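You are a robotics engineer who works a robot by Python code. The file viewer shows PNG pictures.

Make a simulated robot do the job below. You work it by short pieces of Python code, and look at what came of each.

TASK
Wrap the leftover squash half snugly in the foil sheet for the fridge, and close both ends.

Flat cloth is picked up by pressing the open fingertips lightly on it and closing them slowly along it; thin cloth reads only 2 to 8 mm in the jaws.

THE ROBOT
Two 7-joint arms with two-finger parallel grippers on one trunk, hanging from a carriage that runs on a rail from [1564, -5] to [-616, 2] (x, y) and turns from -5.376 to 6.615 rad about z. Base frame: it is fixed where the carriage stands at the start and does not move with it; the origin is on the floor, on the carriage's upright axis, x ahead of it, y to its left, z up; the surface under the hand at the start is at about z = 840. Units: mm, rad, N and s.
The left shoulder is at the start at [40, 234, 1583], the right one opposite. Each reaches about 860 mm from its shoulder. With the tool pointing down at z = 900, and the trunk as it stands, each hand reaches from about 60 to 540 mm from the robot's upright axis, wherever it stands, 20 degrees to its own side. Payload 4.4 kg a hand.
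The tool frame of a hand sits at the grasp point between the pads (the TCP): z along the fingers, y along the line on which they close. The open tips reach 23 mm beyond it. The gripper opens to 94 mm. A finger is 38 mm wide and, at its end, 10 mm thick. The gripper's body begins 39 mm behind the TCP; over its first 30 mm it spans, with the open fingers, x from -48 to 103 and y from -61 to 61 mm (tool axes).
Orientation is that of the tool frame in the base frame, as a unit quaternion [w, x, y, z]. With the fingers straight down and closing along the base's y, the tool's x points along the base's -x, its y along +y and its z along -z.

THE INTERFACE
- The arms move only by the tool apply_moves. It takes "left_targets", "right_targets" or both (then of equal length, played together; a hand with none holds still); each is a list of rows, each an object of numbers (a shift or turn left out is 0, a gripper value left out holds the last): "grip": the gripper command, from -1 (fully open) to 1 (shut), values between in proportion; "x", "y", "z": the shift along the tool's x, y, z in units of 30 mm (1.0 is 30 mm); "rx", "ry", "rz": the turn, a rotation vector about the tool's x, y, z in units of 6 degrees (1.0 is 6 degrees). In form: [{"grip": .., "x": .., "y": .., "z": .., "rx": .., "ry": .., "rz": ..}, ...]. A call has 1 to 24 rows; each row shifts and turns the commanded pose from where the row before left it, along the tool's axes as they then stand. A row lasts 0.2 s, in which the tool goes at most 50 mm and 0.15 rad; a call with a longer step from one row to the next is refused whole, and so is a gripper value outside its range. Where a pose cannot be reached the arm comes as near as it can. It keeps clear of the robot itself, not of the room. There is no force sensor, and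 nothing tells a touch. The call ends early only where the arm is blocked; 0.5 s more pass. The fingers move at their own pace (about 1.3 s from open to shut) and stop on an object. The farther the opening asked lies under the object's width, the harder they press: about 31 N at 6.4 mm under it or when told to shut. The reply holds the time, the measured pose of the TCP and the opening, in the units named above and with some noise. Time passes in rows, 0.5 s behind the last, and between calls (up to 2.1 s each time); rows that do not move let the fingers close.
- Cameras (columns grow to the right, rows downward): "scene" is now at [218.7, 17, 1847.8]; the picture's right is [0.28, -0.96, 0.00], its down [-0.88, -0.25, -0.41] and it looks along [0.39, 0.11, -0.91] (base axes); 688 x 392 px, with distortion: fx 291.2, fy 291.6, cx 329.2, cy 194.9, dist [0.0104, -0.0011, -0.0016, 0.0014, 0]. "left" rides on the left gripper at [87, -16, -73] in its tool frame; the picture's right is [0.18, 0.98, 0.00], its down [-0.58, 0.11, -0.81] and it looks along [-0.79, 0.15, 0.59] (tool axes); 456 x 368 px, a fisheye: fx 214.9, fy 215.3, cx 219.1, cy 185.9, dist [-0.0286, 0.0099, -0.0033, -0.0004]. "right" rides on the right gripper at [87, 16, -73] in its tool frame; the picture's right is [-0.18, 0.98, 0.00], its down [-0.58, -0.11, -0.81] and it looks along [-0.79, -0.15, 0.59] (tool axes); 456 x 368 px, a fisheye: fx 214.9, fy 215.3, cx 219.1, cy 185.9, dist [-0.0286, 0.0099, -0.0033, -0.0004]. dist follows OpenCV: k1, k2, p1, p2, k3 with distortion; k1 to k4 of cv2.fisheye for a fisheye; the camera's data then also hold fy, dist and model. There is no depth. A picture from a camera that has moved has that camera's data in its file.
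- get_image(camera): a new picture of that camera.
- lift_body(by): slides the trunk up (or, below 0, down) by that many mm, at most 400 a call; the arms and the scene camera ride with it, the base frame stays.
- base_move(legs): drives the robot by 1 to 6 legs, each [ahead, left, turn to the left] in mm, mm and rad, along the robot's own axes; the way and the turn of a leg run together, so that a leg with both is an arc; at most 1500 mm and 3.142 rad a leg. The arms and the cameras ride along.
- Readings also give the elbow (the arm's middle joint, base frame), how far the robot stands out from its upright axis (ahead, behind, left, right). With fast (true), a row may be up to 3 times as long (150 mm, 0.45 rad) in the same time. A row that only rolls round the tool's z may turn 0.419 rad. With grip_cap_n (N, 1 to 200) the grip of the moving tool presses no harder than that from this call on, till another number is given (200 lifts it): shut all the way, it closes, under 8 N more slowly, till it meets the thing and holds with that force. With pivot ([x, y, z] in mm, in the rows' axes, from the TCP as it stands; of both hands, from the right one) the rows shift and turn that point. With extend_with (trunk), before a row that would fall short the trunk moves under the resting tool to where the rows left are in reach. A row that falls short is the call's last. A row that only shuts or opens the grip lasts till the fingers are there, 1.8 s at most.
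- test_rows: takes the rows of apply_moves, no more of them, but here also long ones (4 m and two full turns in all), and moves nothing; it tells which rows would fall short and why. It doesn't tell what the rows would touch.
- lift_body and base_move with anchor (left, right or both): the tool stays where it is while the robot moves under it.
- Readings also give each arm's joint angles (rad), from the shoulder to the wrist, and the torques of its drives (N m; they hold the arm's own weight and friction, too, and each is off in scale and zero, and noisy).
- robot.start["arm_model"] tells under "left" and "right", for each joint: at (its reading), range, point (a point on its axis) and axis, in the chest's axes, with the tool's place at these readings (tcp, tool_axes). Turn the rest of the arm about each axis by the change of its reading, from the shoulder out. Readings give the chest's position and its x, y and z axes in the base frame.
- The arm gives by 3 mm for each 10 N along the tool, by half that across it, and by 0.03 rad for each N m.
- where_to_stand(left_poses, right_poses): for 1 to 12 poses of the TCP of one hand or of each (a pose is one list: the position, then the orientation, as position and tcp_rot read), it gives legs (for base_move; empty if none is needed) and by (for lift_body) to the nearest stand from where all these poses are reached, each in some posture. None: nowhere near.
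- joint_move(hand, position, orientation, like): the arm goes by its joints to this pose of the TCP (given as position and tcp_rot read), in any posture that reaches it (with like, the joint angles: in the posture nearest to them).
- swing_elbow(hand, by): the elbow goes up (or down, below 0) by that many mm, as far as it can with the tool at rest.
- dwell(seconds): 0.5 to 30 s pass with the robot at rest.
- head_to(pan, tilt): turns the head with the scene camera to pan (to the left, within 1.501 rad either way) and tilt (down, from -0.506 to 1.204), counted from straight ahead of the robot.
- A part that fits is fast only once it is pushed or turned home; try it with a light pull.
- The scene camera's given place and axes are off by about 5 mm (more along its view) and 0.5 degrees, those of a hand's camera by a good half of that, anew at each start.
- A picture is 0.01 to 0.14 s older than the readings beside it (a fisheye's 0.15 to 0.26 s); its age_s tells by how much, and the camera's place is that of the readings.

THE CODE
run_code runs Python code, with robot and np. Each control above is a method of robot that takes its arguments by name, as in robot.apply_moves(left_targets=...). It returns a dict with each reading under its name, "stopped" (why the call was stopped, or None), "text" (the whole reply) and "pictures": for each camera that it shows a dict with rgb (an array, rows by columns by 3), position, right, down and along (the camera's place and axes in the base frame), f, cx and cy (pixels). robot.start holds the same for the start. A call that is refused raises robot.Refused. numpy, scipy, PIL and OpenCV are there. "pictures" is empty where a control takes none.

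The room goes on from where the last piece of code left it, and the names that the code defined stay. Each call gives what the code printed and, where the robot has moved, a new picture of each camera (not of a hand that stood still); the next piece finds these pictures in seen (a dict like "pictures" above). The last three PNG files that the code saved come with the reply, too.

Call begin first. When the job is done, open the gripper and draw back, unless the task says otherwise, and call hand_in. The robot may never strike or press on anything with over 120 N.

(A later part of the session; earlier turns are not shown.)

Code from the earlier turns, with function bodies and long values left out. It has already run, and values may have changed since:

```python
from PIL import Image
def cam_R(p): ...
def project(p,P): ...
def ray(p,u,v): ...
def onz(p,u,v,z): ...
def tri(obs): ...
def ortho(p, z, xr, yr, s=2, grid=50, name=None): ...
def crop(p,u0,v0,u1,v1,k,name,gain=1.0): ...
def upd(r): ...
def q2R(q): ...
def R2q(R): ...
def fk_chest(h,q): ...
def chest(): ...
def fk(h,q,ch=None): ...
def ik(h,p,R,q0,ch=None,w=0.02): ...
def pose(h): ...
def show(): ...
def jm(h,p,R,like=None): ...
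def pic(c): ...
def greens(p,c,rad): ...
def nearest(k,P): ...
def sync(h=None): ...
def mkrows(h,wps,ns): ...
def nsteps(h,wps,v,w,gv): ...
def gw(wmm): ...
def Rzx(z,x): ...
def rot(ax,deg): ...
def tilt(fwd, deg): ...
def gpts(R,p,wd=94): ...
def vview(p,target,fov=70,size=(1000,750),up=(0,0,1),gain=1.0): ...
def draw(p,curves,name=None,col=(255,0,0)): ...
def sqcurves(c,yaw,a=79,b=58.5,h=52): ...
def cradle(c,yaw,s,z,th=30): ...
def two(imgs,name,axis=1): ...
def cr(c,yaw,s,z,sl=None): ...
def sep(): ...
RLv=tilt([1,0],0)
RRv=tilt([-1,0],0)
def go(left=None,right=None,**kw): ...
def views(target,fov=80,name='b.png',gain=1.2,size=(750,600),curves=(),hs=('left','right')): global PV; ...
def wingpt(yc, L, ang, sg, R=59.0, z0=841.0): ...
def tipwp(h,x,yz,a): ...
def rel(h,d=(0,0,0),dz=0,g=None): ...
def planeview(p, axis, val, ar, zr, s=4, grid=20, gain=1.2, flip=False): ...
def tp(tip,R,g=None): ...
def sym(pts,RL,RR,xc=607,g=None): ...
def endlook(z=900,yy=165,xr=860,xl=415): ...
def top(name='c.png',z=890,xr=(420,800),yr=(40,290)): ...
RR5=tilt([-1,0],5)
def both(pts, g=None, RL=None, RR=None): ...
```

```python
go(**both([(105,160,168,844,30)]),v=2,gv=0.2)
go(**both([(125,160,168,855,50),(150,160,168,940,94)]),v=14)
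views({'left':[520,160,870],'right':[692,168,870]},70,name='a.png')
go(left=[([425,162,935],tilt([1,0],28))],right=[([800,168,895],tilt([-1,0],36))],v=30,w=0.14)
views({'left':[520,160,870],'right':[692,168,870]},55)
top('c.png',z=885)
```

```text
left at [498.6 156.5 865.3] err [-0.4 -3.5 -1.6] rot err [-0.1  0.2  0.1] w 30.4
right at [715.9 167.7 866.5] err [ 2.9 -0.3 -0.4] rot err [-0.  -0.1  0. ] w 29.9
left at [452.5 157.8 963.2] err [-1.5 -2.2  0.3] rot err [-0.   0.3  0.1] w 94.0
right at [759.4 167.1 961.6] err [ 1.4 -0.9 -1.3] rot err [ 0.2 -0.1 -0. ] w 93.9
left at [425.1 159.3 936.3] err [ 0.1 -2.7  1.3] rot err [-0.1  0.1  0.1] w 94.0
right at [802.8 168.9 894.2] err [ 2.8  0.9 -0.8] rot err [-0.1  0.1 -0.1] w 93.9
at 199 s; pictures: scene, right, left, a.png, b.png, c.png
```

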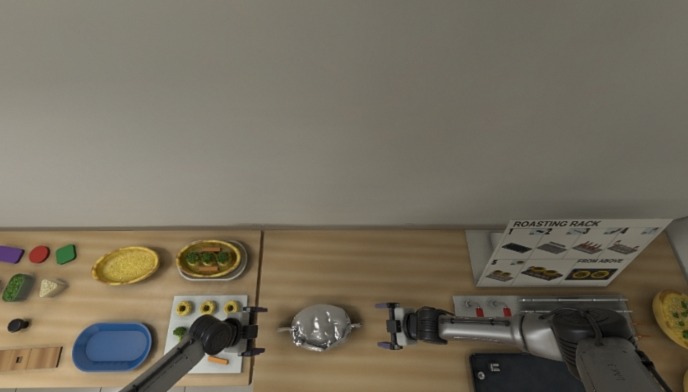

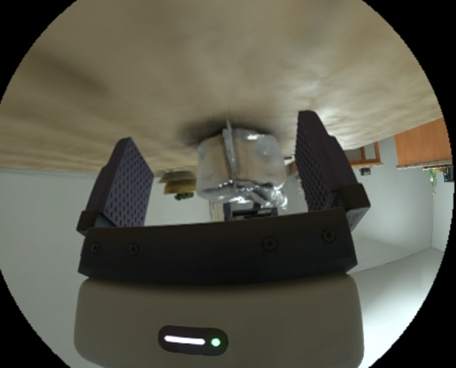

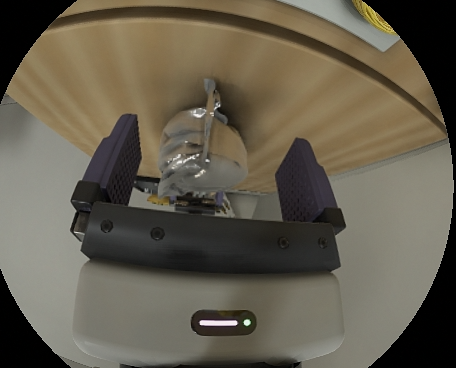

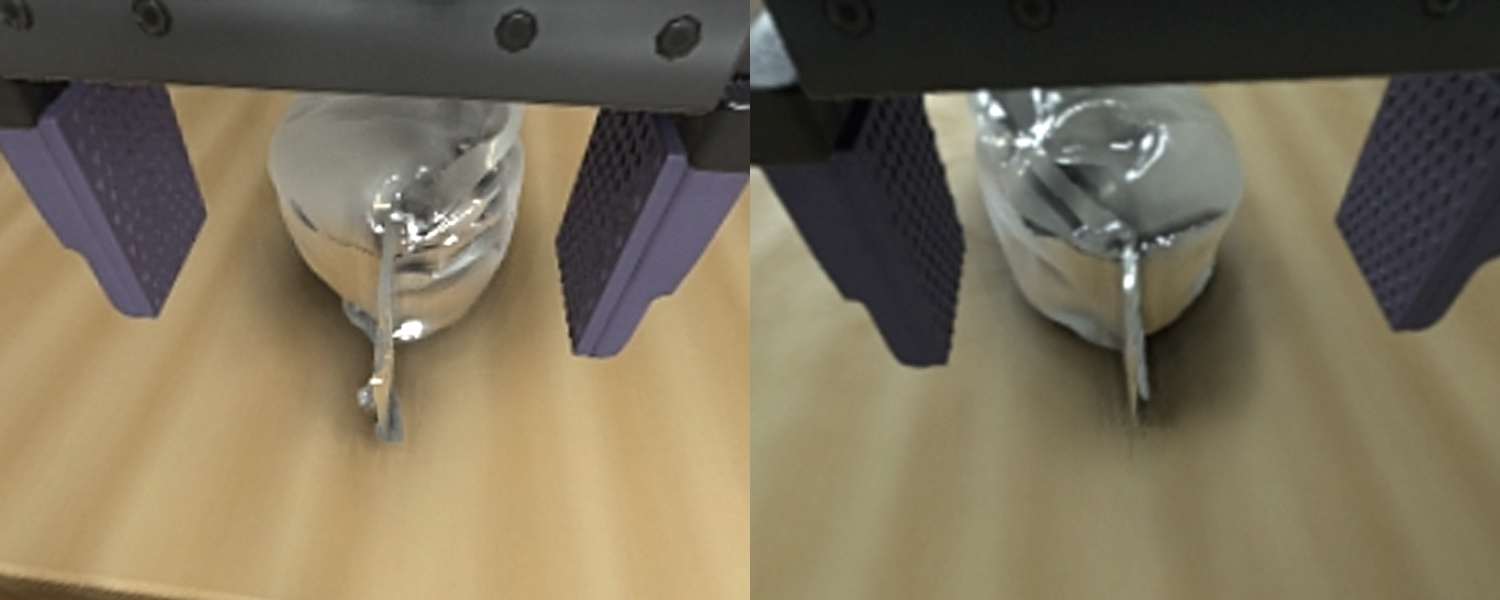

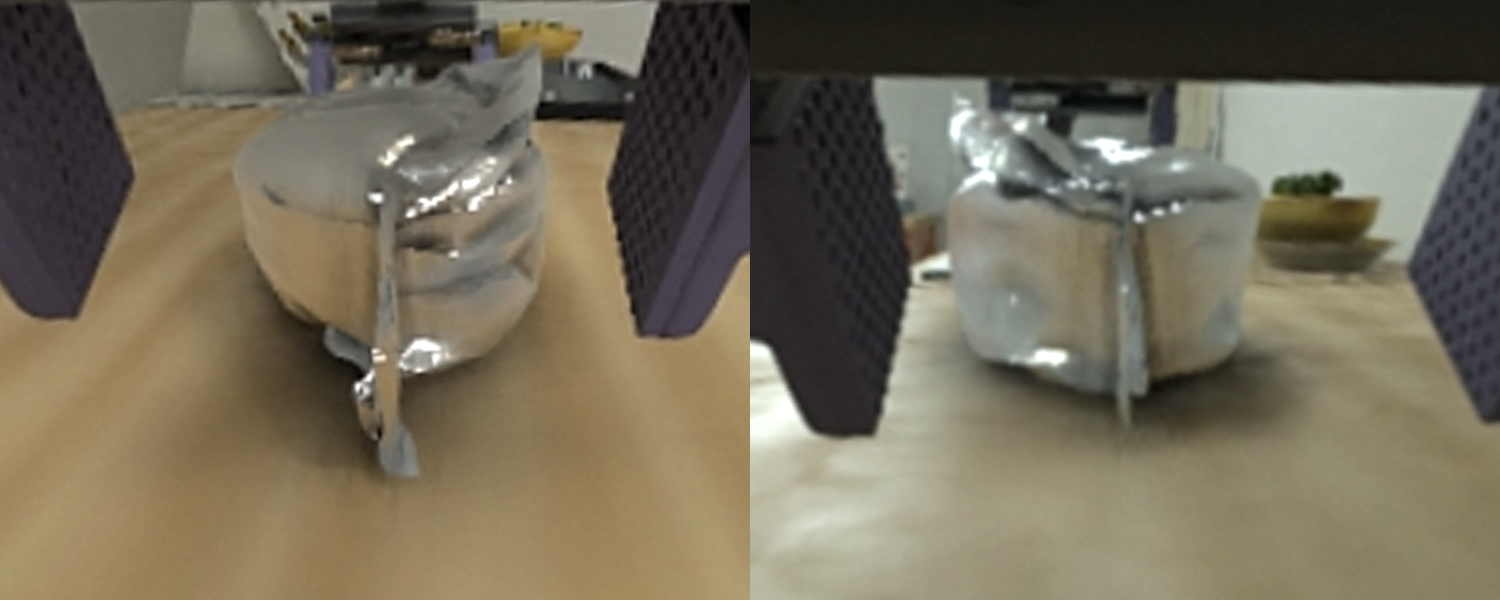

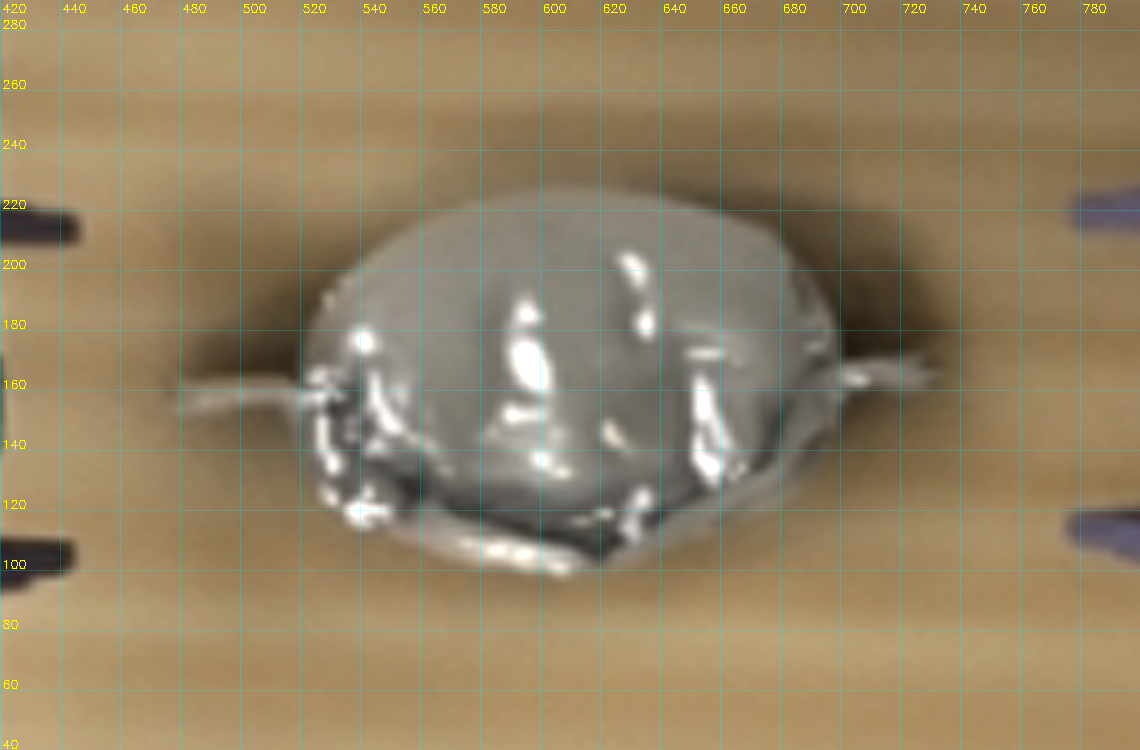

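```python
go(left=[([440,130,1000],tilt([1,0.3],15)),([540,20,985],tilt([0.2,1],20)),([600,25,900],tilt([0,1],40))],v=35,w=0.14)
show()
p=pic('left')
c3=sqcurves([606,164,897],0,80,60,57)
vv=vview(p,[606,164,880],62,(1300,800),gain=1.25)
draw(vv,[],'a.png'); draw(vv,c3,'b.png')
```

```text
left at [599.9  23.5 903.2] err [-0.1 -1.5  3.2] rot err [-0.1 -0.1 -0. ] w 94.0
left [599.9  23.5 903.2] z [ 0.    0.64 -0.77] y [-1.  0. -0.] x [ 0.   -0.77 -0.64] w 94.0 
   q [-0.684, 0.023, -0.681, 1.265, -1.648, -0.677, 1.859] elb [411.7, -176.7, 1276.3]
right [803.  168.5 894.2] z [-0.59 -0.   -0.81] y [ 0. -1.  0.] x [ 0.81 -0.   -0.59] w 93.9 
   q [0.443, 0.663, -1.915, 1.408, 0.55, -0.058, -0.215] elb [1083.2, 153.8, 1294.4]
t 203.7 base [637.9, -3.7, 1.551] out [266.0, 260.0, 305.0, 522.0] chest [637.1, -1.3, 1582.3]
at 204 s; pictures: scene, left, a.png, b.png
```

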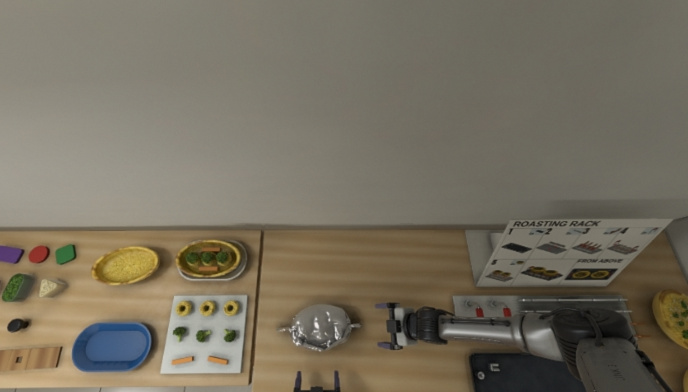

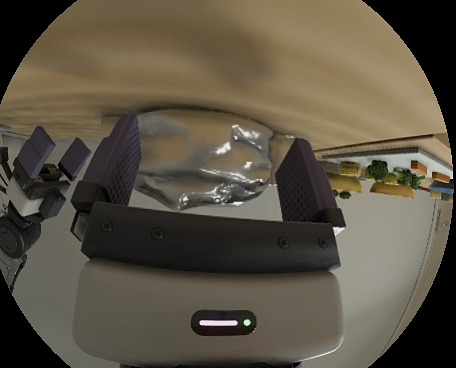

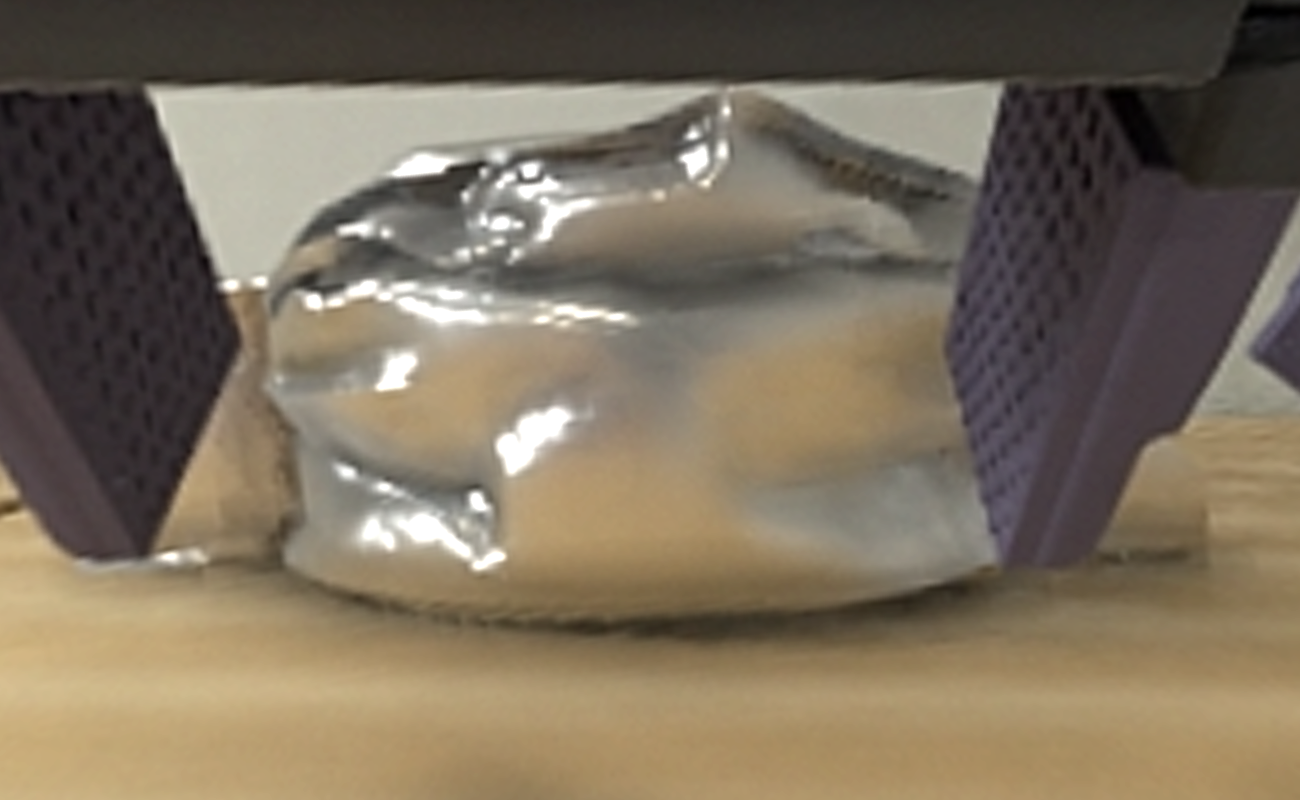

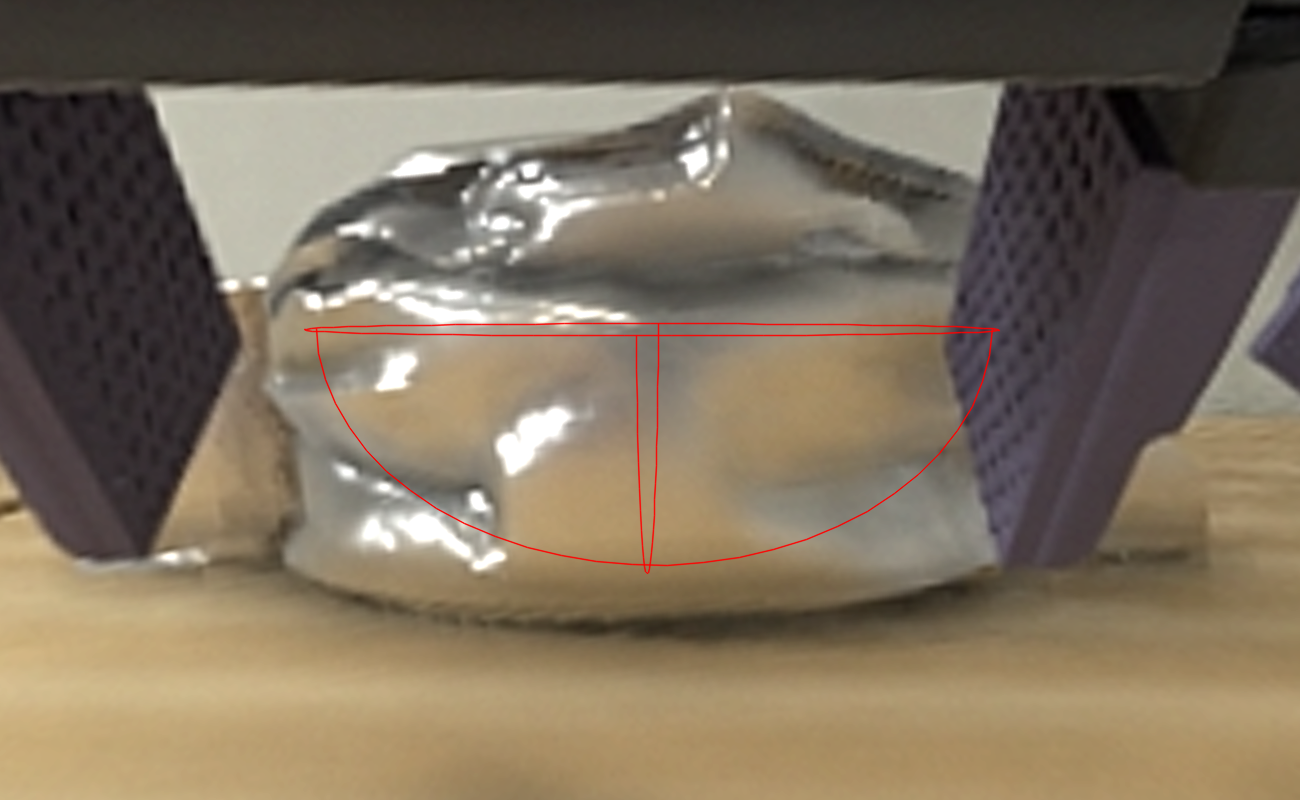

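```python
go(left=[([600,-25,905],tilt([0,1],38))],right=[([760,160,990],RR5),tp([615,143,950],RRv)],v=30,w=0.14)
go(right=[tp([615,143,912],RRv)],v=8)
def side(name='a.png',h='left',tg=(606,164,885),fov=60,cur=()):
    vv=vview(pic(h),tg,fov,(1200,750),gain=1.25); draw(vv,cur,name)
side('a.png')
go(right=[tp([615,166,912],RRv,gw(48))],v=2.5)
side('b.png')
views([615,140,905],90,name='c.png',hs=('right',),size=(1000,750))
```

```text
Traceback (most recent call last):
  File "code51", line 2, in <module>
    go(left=[([600,-25,905],tilt([0,1],38))],right=[([760,160,990],RR5),tp([615,143,950],RRv)],v=30,w=0.14)
    ~~^^^^^^^^^^^^^^^^^^^^^^^^^^^^^^^^^^^^^^^^^^^^^^^^^^^^^^^^^^^^^^^^^^^^^^^^^^^^^^^^^^^^^^^^^^^^^^^^^^^^^
  File "code22", line 7, in go
    return _go(left=fix(left),right=fix(right),**kw)
  File "code9", line 37, in go
    ns=np.max([nsteps(h,W[h],v,w,gv) for h in W],0)
ValueError: setting an array element with a sequence. The requested array has an inhomogeneous shape after 1 dimensions. The detected shape was (2,) + inhomogeneous part.
at 204 s; pictures: none, as the robot has not moved
```

```python
go(left=[([600,-25,905],tilt([0,1],38))]*2,right=[([760,160,990],RR5),tp([615,143,955],RRv)],v=30,w=0.14)
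go(right=[tp([615,143,912],RRv)],v=8)
def side(name='a.png',h='left',tg=(606,164,885),fov=60,cur=()):
    vv=vview(pic(h),tg,fov,(1200,750),gain=1.25); draw(vv,cur,name)
side('a.png')
go(right=[tp([615,166,912],RRv,gw(48))],v=2.5)
side('b.png')
views([615,140,905],90,name='c.png',hs=('right',),size=(1000,750))
```

```text
left at [598.1 -27.8 905.3] err [-1.9 -2.8  0.3] rot err [-0.1 -0.1 -0. ] w 94.0
right at [616.4 143.1 978.5] err [1.4 0.1 0.5] rot err [ 0.  -0.2 -0.1] w 93.9
right at [616.7 142.9 934.4] err [ 1.7 -0.1 -0.6] rot err [ 0.1 -0.2  0. ] w 93.9
right at [616.3 165.5 935.6] err [ 1.3 -0.5  0.6] rot err [-0.1  0.1 -0.1] w 46.4
at 210 s; pictures: scene, right, left, a.png, b.png, c.png
```

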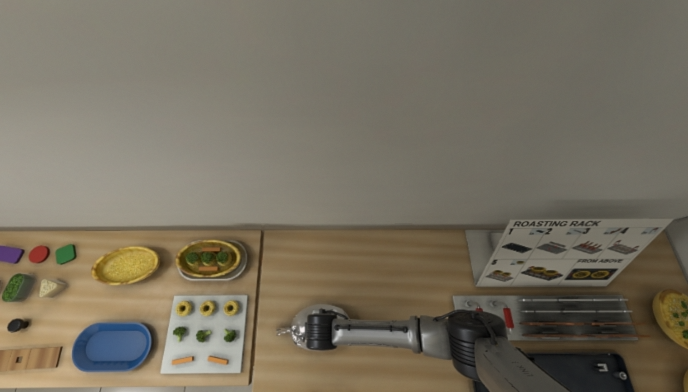

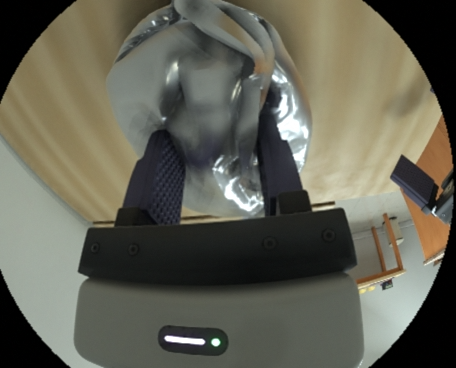

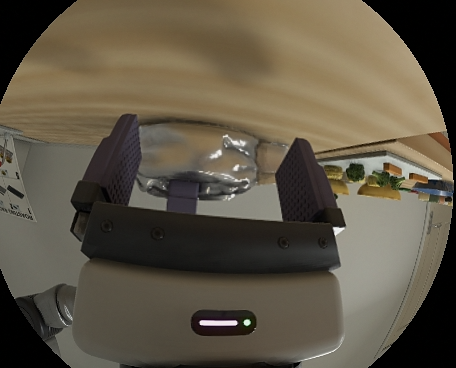

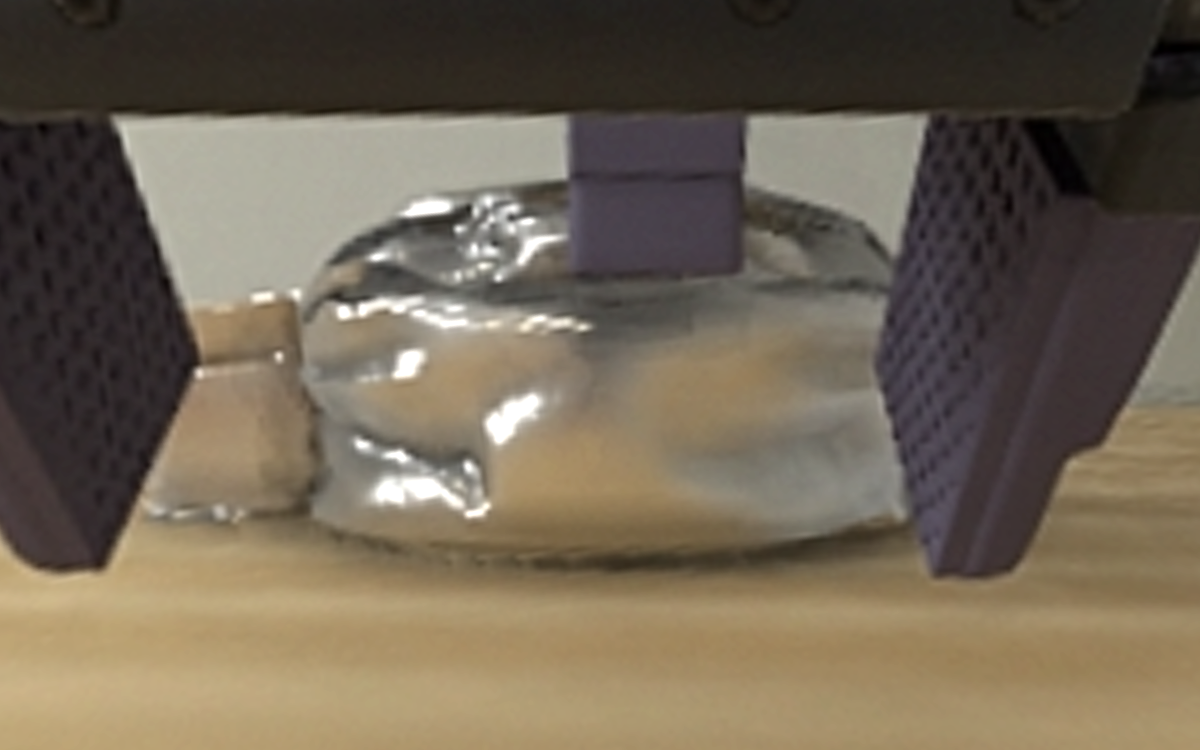

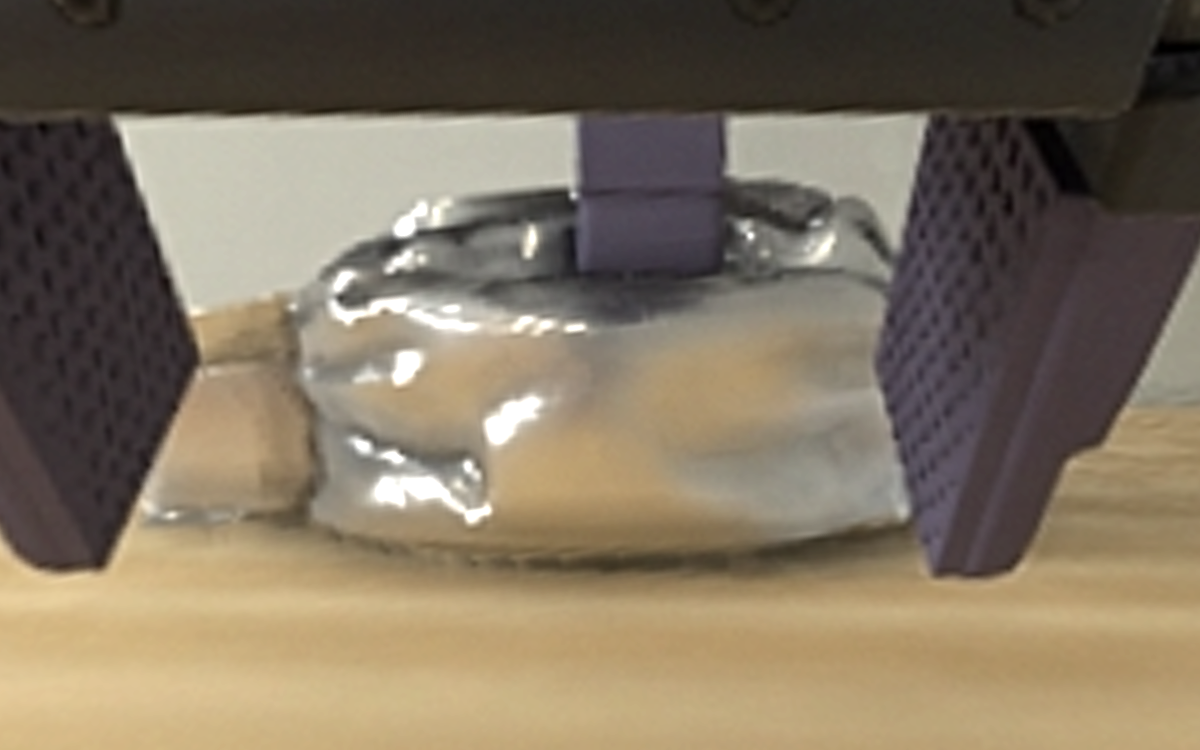

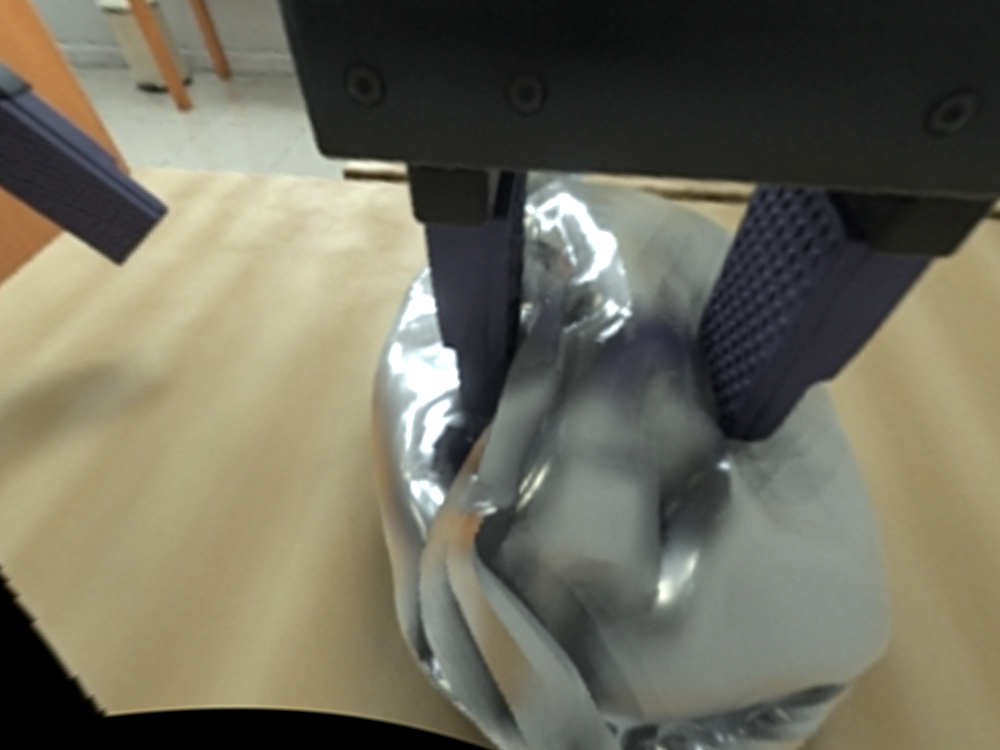

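```python
go(right=[tp([615,162,914],RRv,gw(58))],v=3)
go(right=[tp([615,162,965],RRv),([740,165,985],tilt([-1,0],20),-1),([790,165,930],tilt([-1,0],32))],v=25)
side('a.png')
views([606,164,890],55,name='b.png',hs=('right',),size=(1100,800))
top('c.png',z=905)
```

```text
right at [617.  162.1 936.3] err [ 2.   0.1 -0.7] rot err [ 0.   0.1 -0. ] w 58.5
right at [793.  162.4 929.7] err [ 3.  -2.6 -0.3] rot err [ 0.1  0.  -0. ] w 94.1
at 214 s; pictures: scene, right, a.png, b.png, c.png
```

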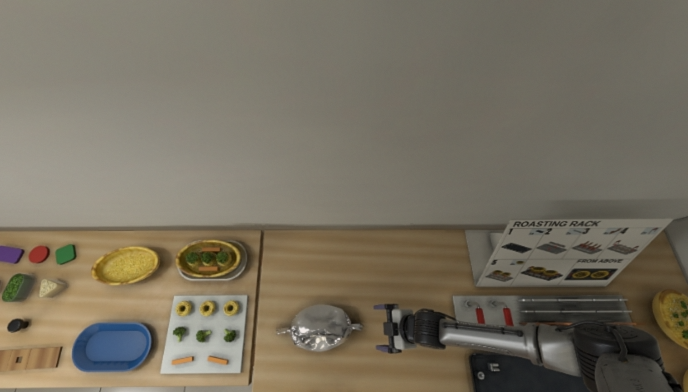

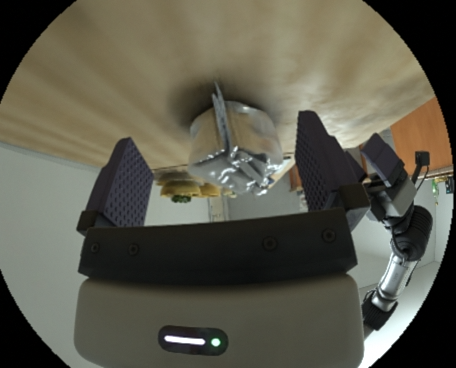

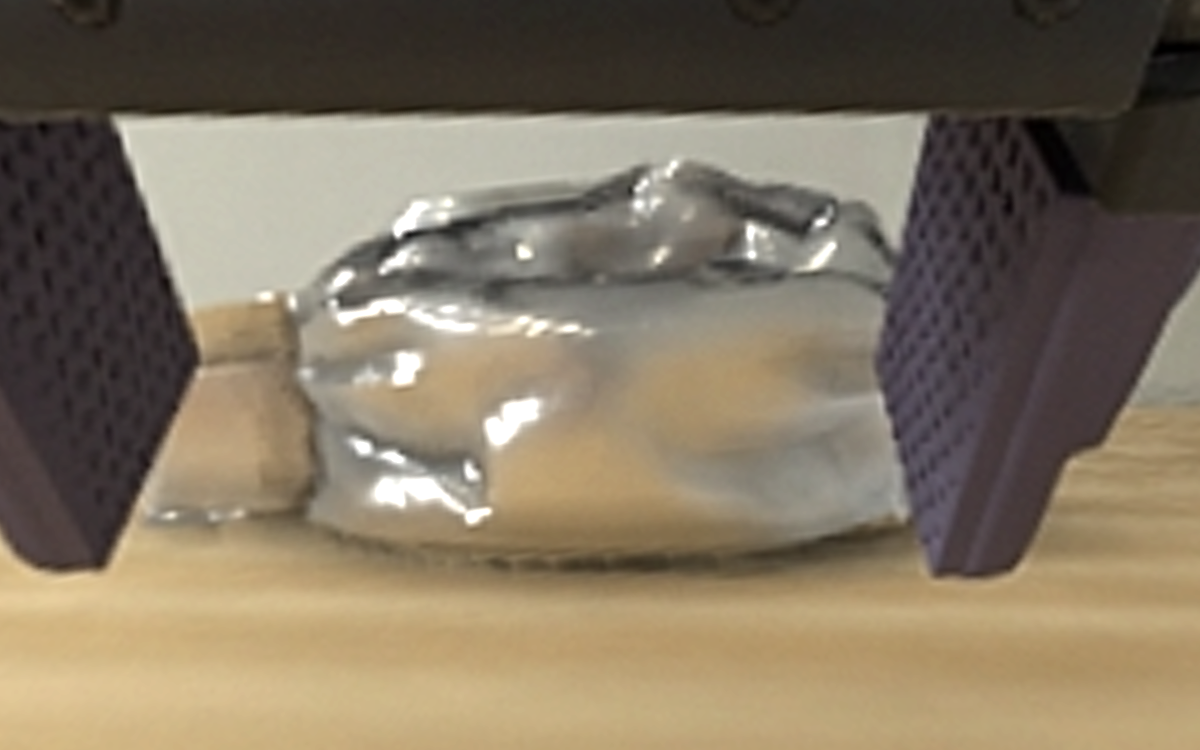

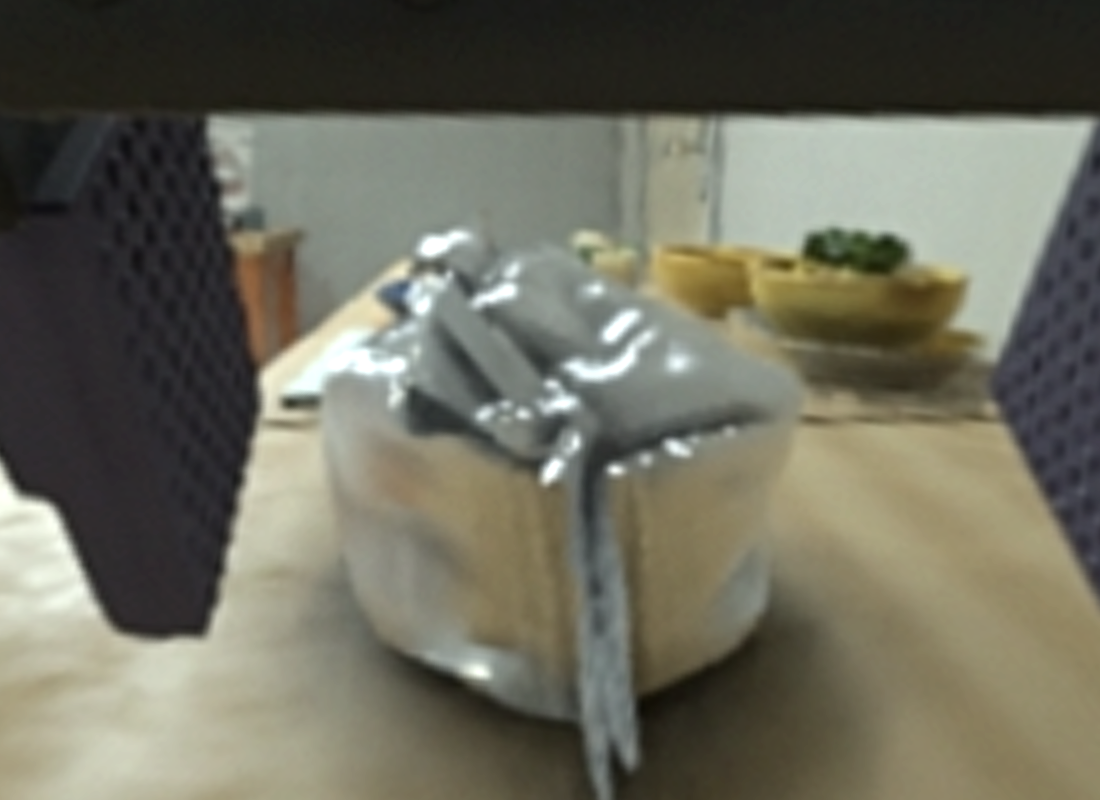

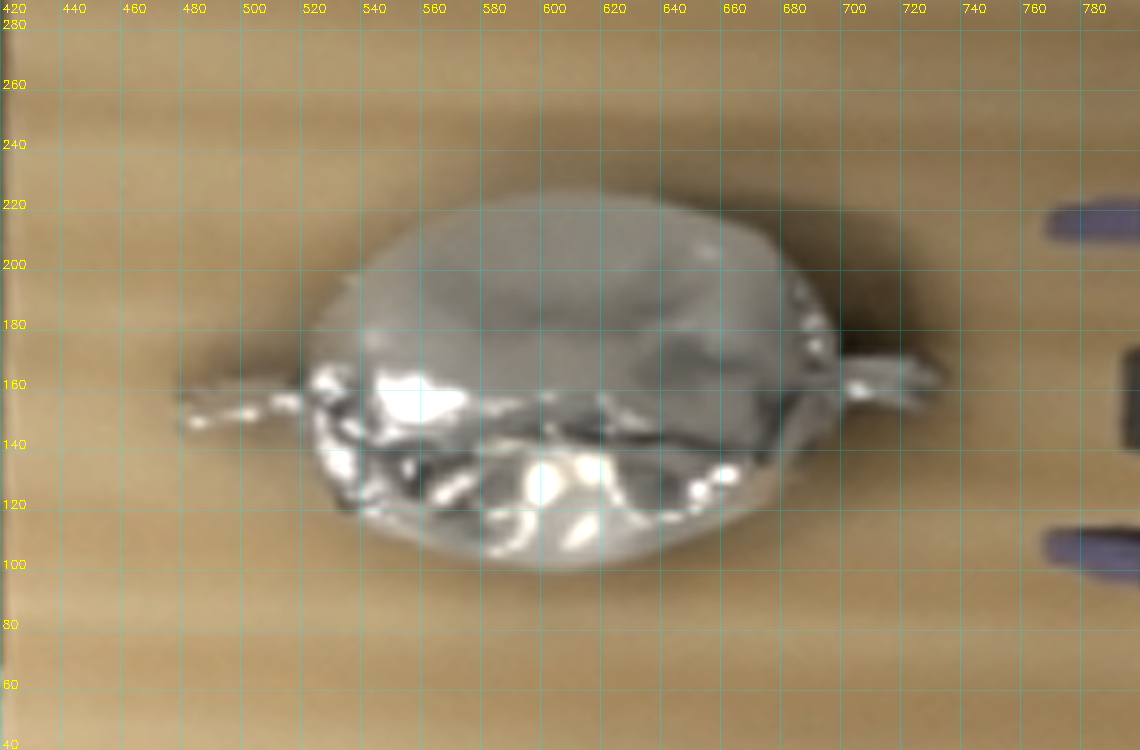

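```python
go(right=[([720,175,990],RR5,gw(10)),tp([610,178,955],RRv)],v=30,w=0.14)
go(right=[tp([610,178,925],RRv),tp([610,178,912],RRv)],v=5)
side('a.png')
R2=rot('x',6)@RRv   # near finger lower
print(R2[:,1])
go(right=[tp([610,160,912],RRv,gw(46)),tp([610,143,909],R2,gw(82))],v=2.5)
side('b.png')
views([615,140,905],90,name='c.png',hs=('right',),size=(1000,750))
```

```text
right at [610.  174.4 977.3] err [ 0.  -3.6 -0.7] rot err [ 0.   0.2 -0.2] w 9.0
right at [612.2 176.5 938.1] err [ 2.2 -1.5  3.1] rot err [ 0.   0.3 -0.2] w 9.0
[ 0.    -0.995 -0.105]
right at [610.5 140.9 933.4] err [0.5 0.3 1.5] rot err [ 0.2  0.  -0.1] w 82.3
at 221 s; pictures: scene, right, a.png, b.png, c.png
```

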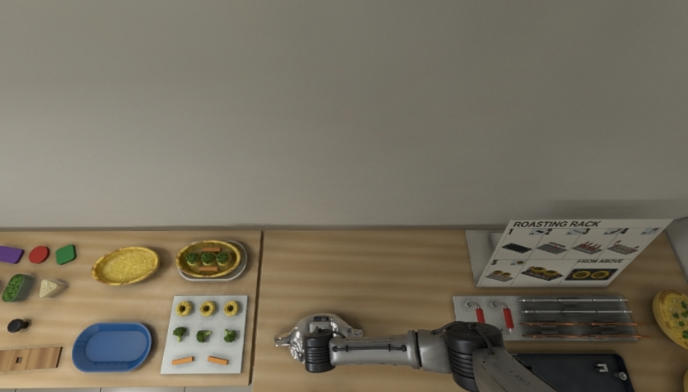

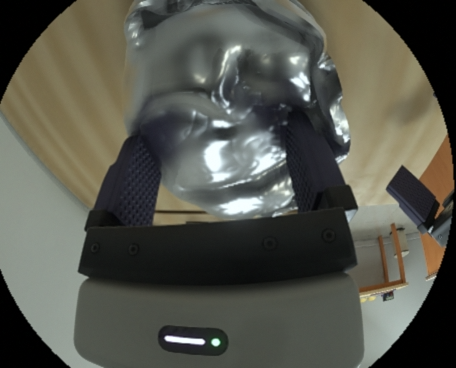

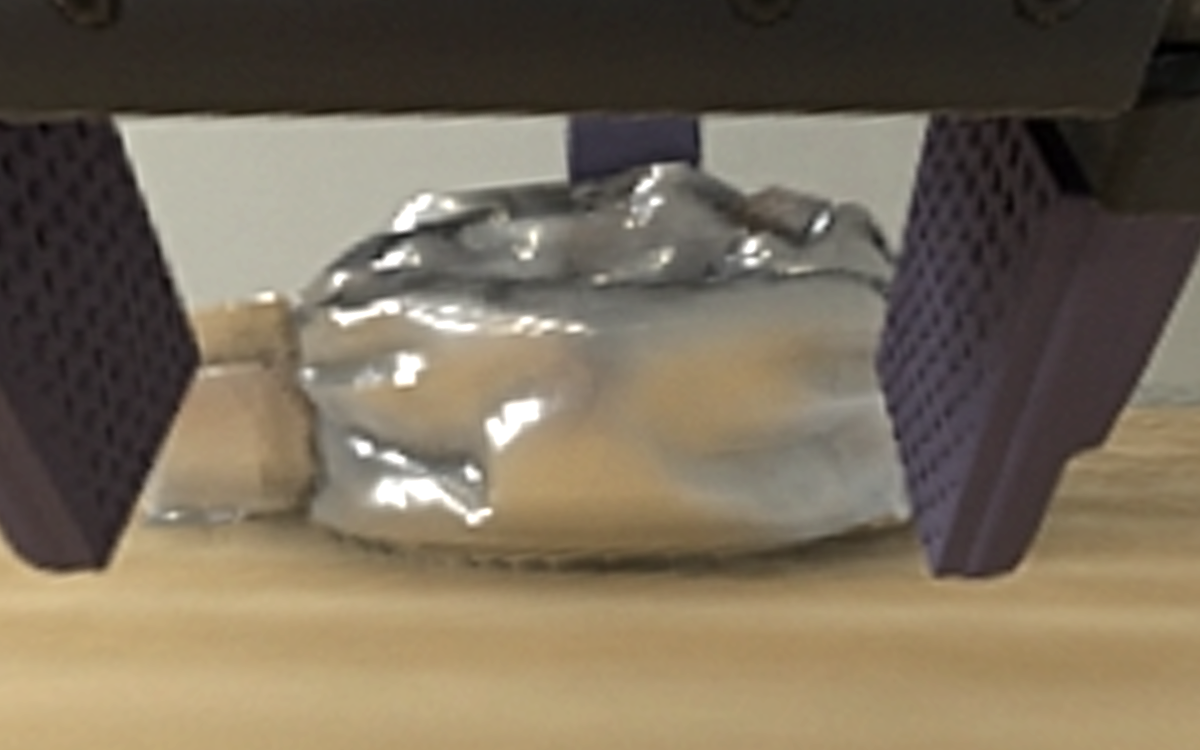

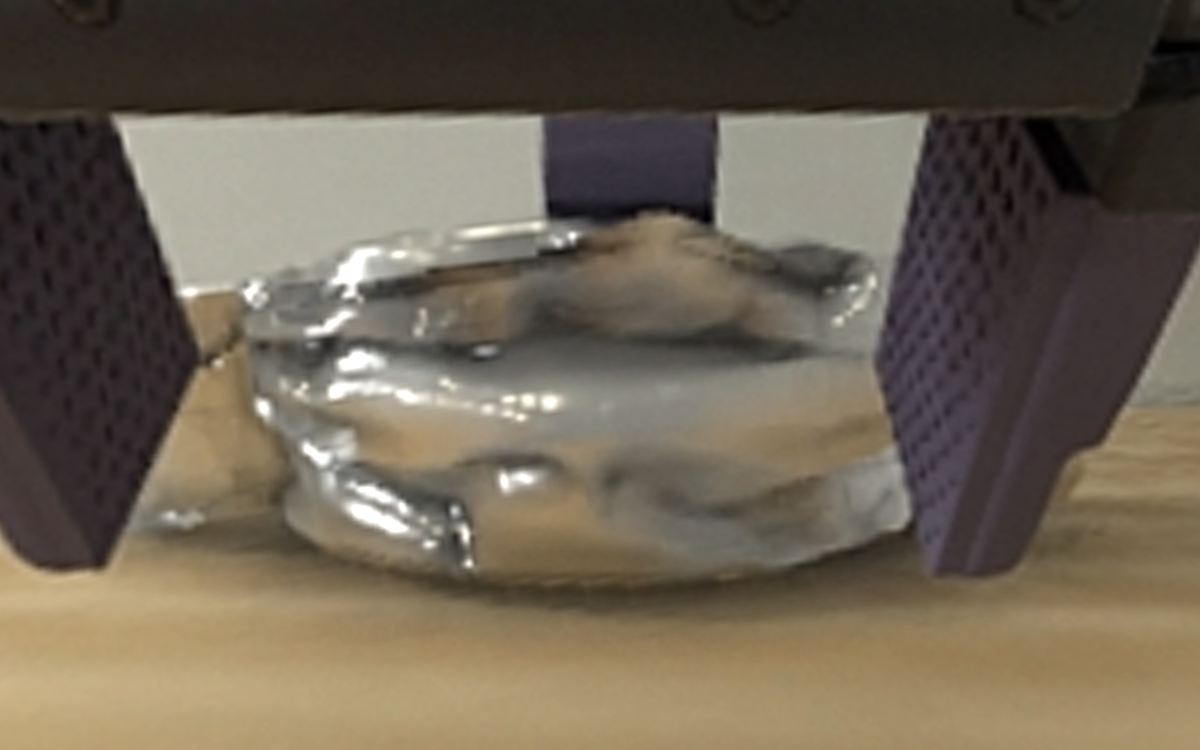

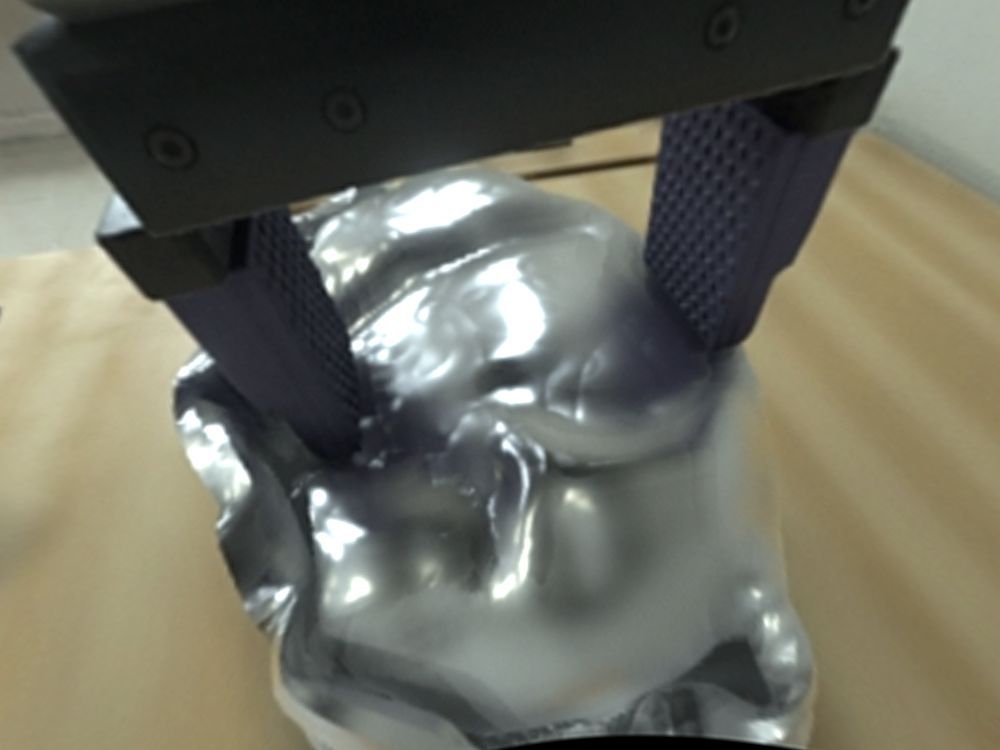

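```python
go(right=[tp([610,143,925],R2)],v=4)
go(right=[tp([610,143,965],RRv),([740,145,985],tilt([-1,0],20),-1),([800,145,915],tilt([-1,0],35))],v=25)
side('a.png',tg=(606,145,885))
views([606,145,885],55,name='b.png',hs=('right',),size=(1100,800))
top('c.png',z=905)
```

```text
right at [612.2 140.2 946.3] err [ 2.2 -0.4 -1.6] rot err [-0.  -0.2 -0.1] w 82.3
right at [802.5 145.5 914.7] err [ 2.5  0.5 -0.3] rot err [ 0.1 -0.1 -0.1] w 94.1
at 225 s; pictures: scene, right, a.png, b.png, c.png
```

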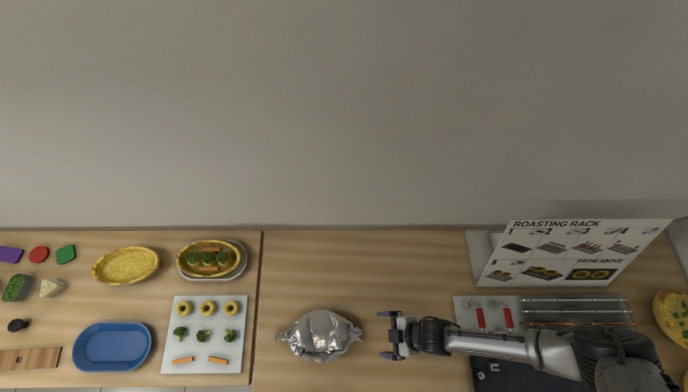

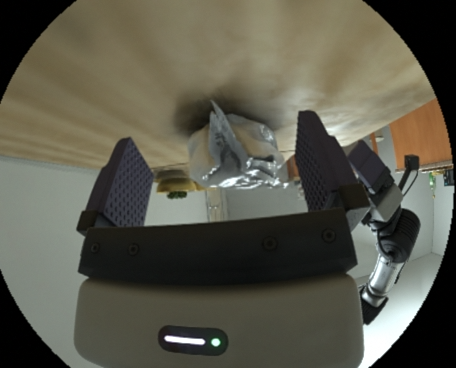

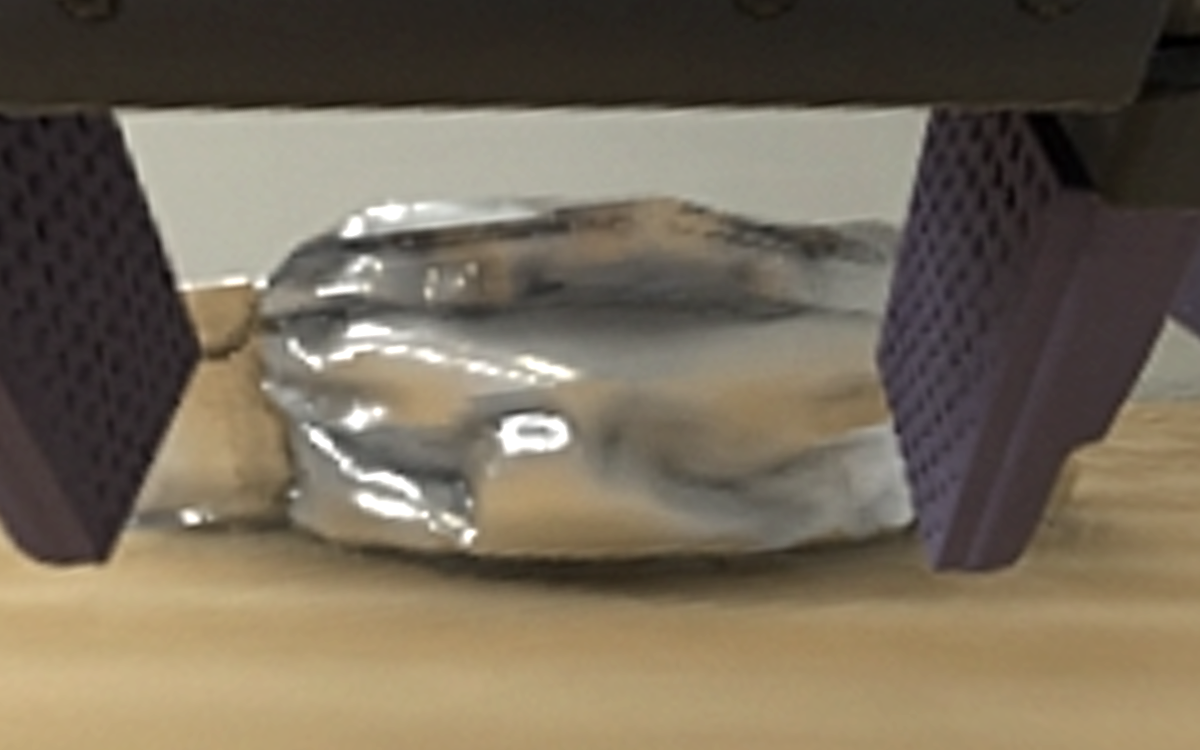

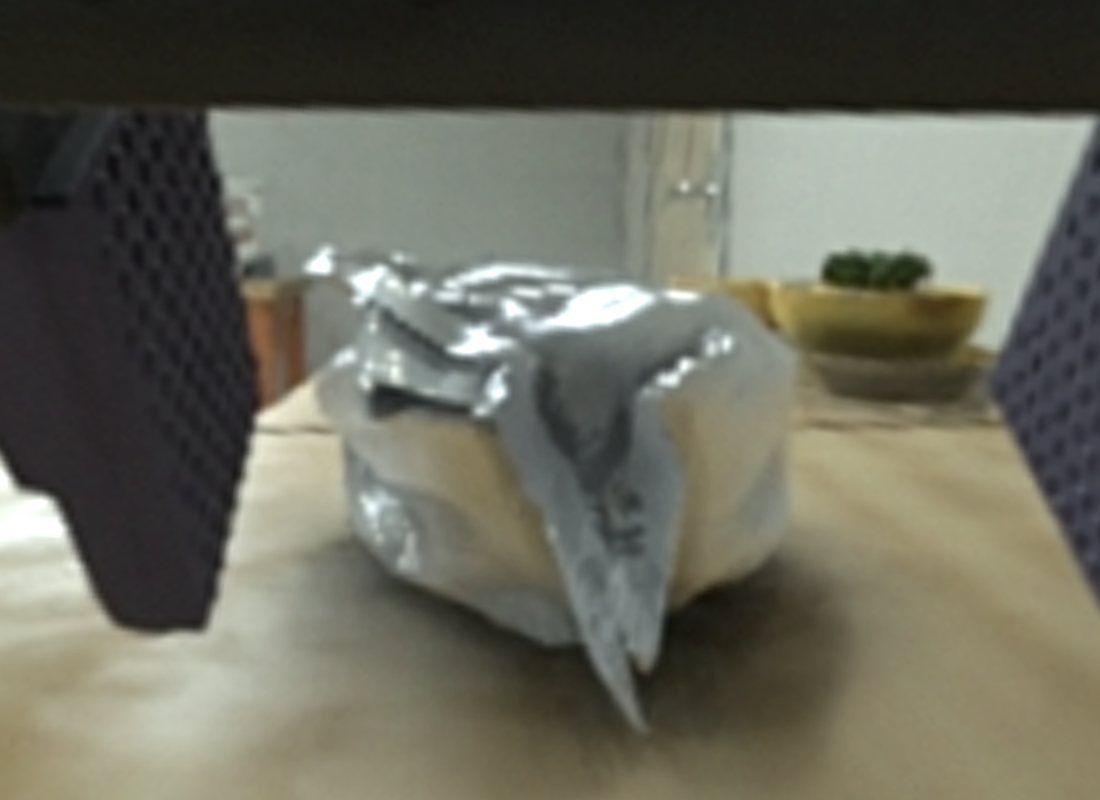

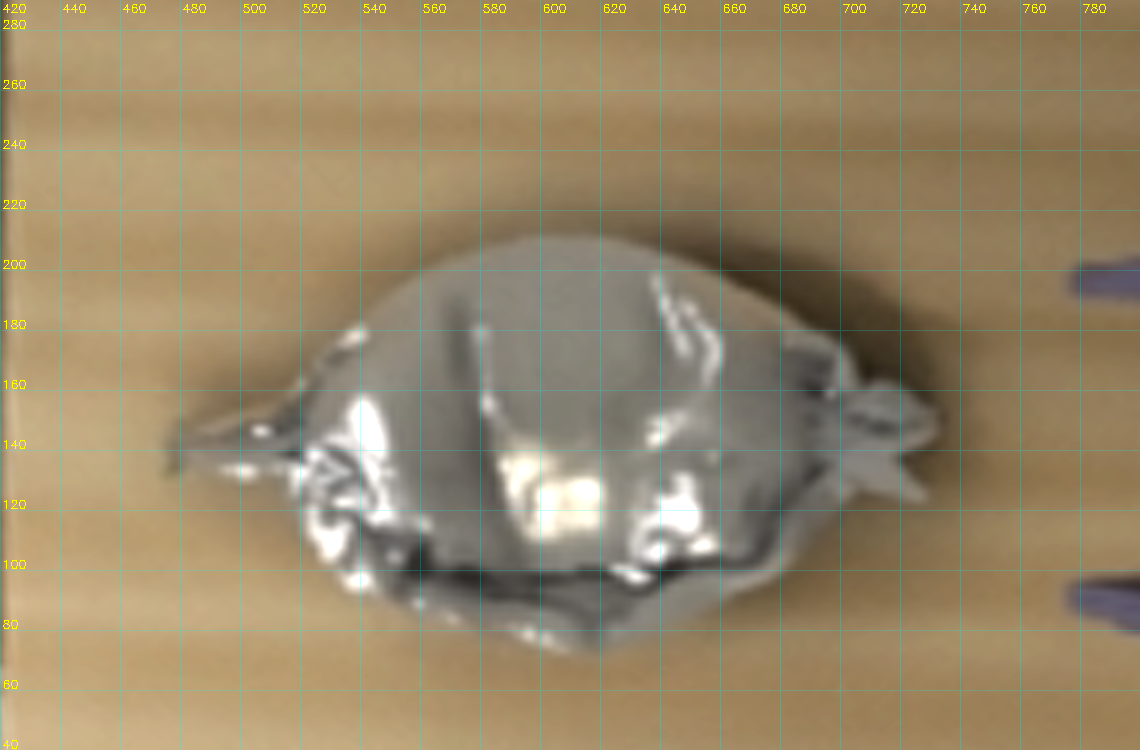

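```python
pr=pic('right')
Image.fromarray(planeview(pr,0,606,(50,250),(820,960),5)).save('a.png')
Ra=rot('x',15)@RLv; Rb=rot('x',-15)@RRv
go(left=[([590,10,985],tilt([0.3,1],15),1),tp([610,70,960],Ra)],right=[([740,190,990],RR5,1),tp([606,194,945],Rb)],v=30,w=0.14)
go(left=[tp([610,78,935],Ra)],right=[tp([606,194,910],Rb)],v=6)
views({'left':[610,100,900],'right':[606,150,900]},90)
```

```text
left at [607.8  62.3 983.3] err [-2.2 -1.7  1.1] rot err [-0.2  0.  -0. ] w 0.0
right at [606.9 198.8 967.1] err [ 0.9 -1.2 -0.1] rot err [ 0.1 -0.1 -0.5] w 0.0
left at [608.8  69.4 957.3] err [-1.2 -2.6  0.1] rot err [-0.2 -0.   0.1] w 0.0
right at [607.4 200.3 931.4] err [ 1.4  0.3 -0.8] rot err [ 0.1 -0.1 -0.5] w 0.0
at 230 s; pictures: scene, right, left, a.png, b.png
```

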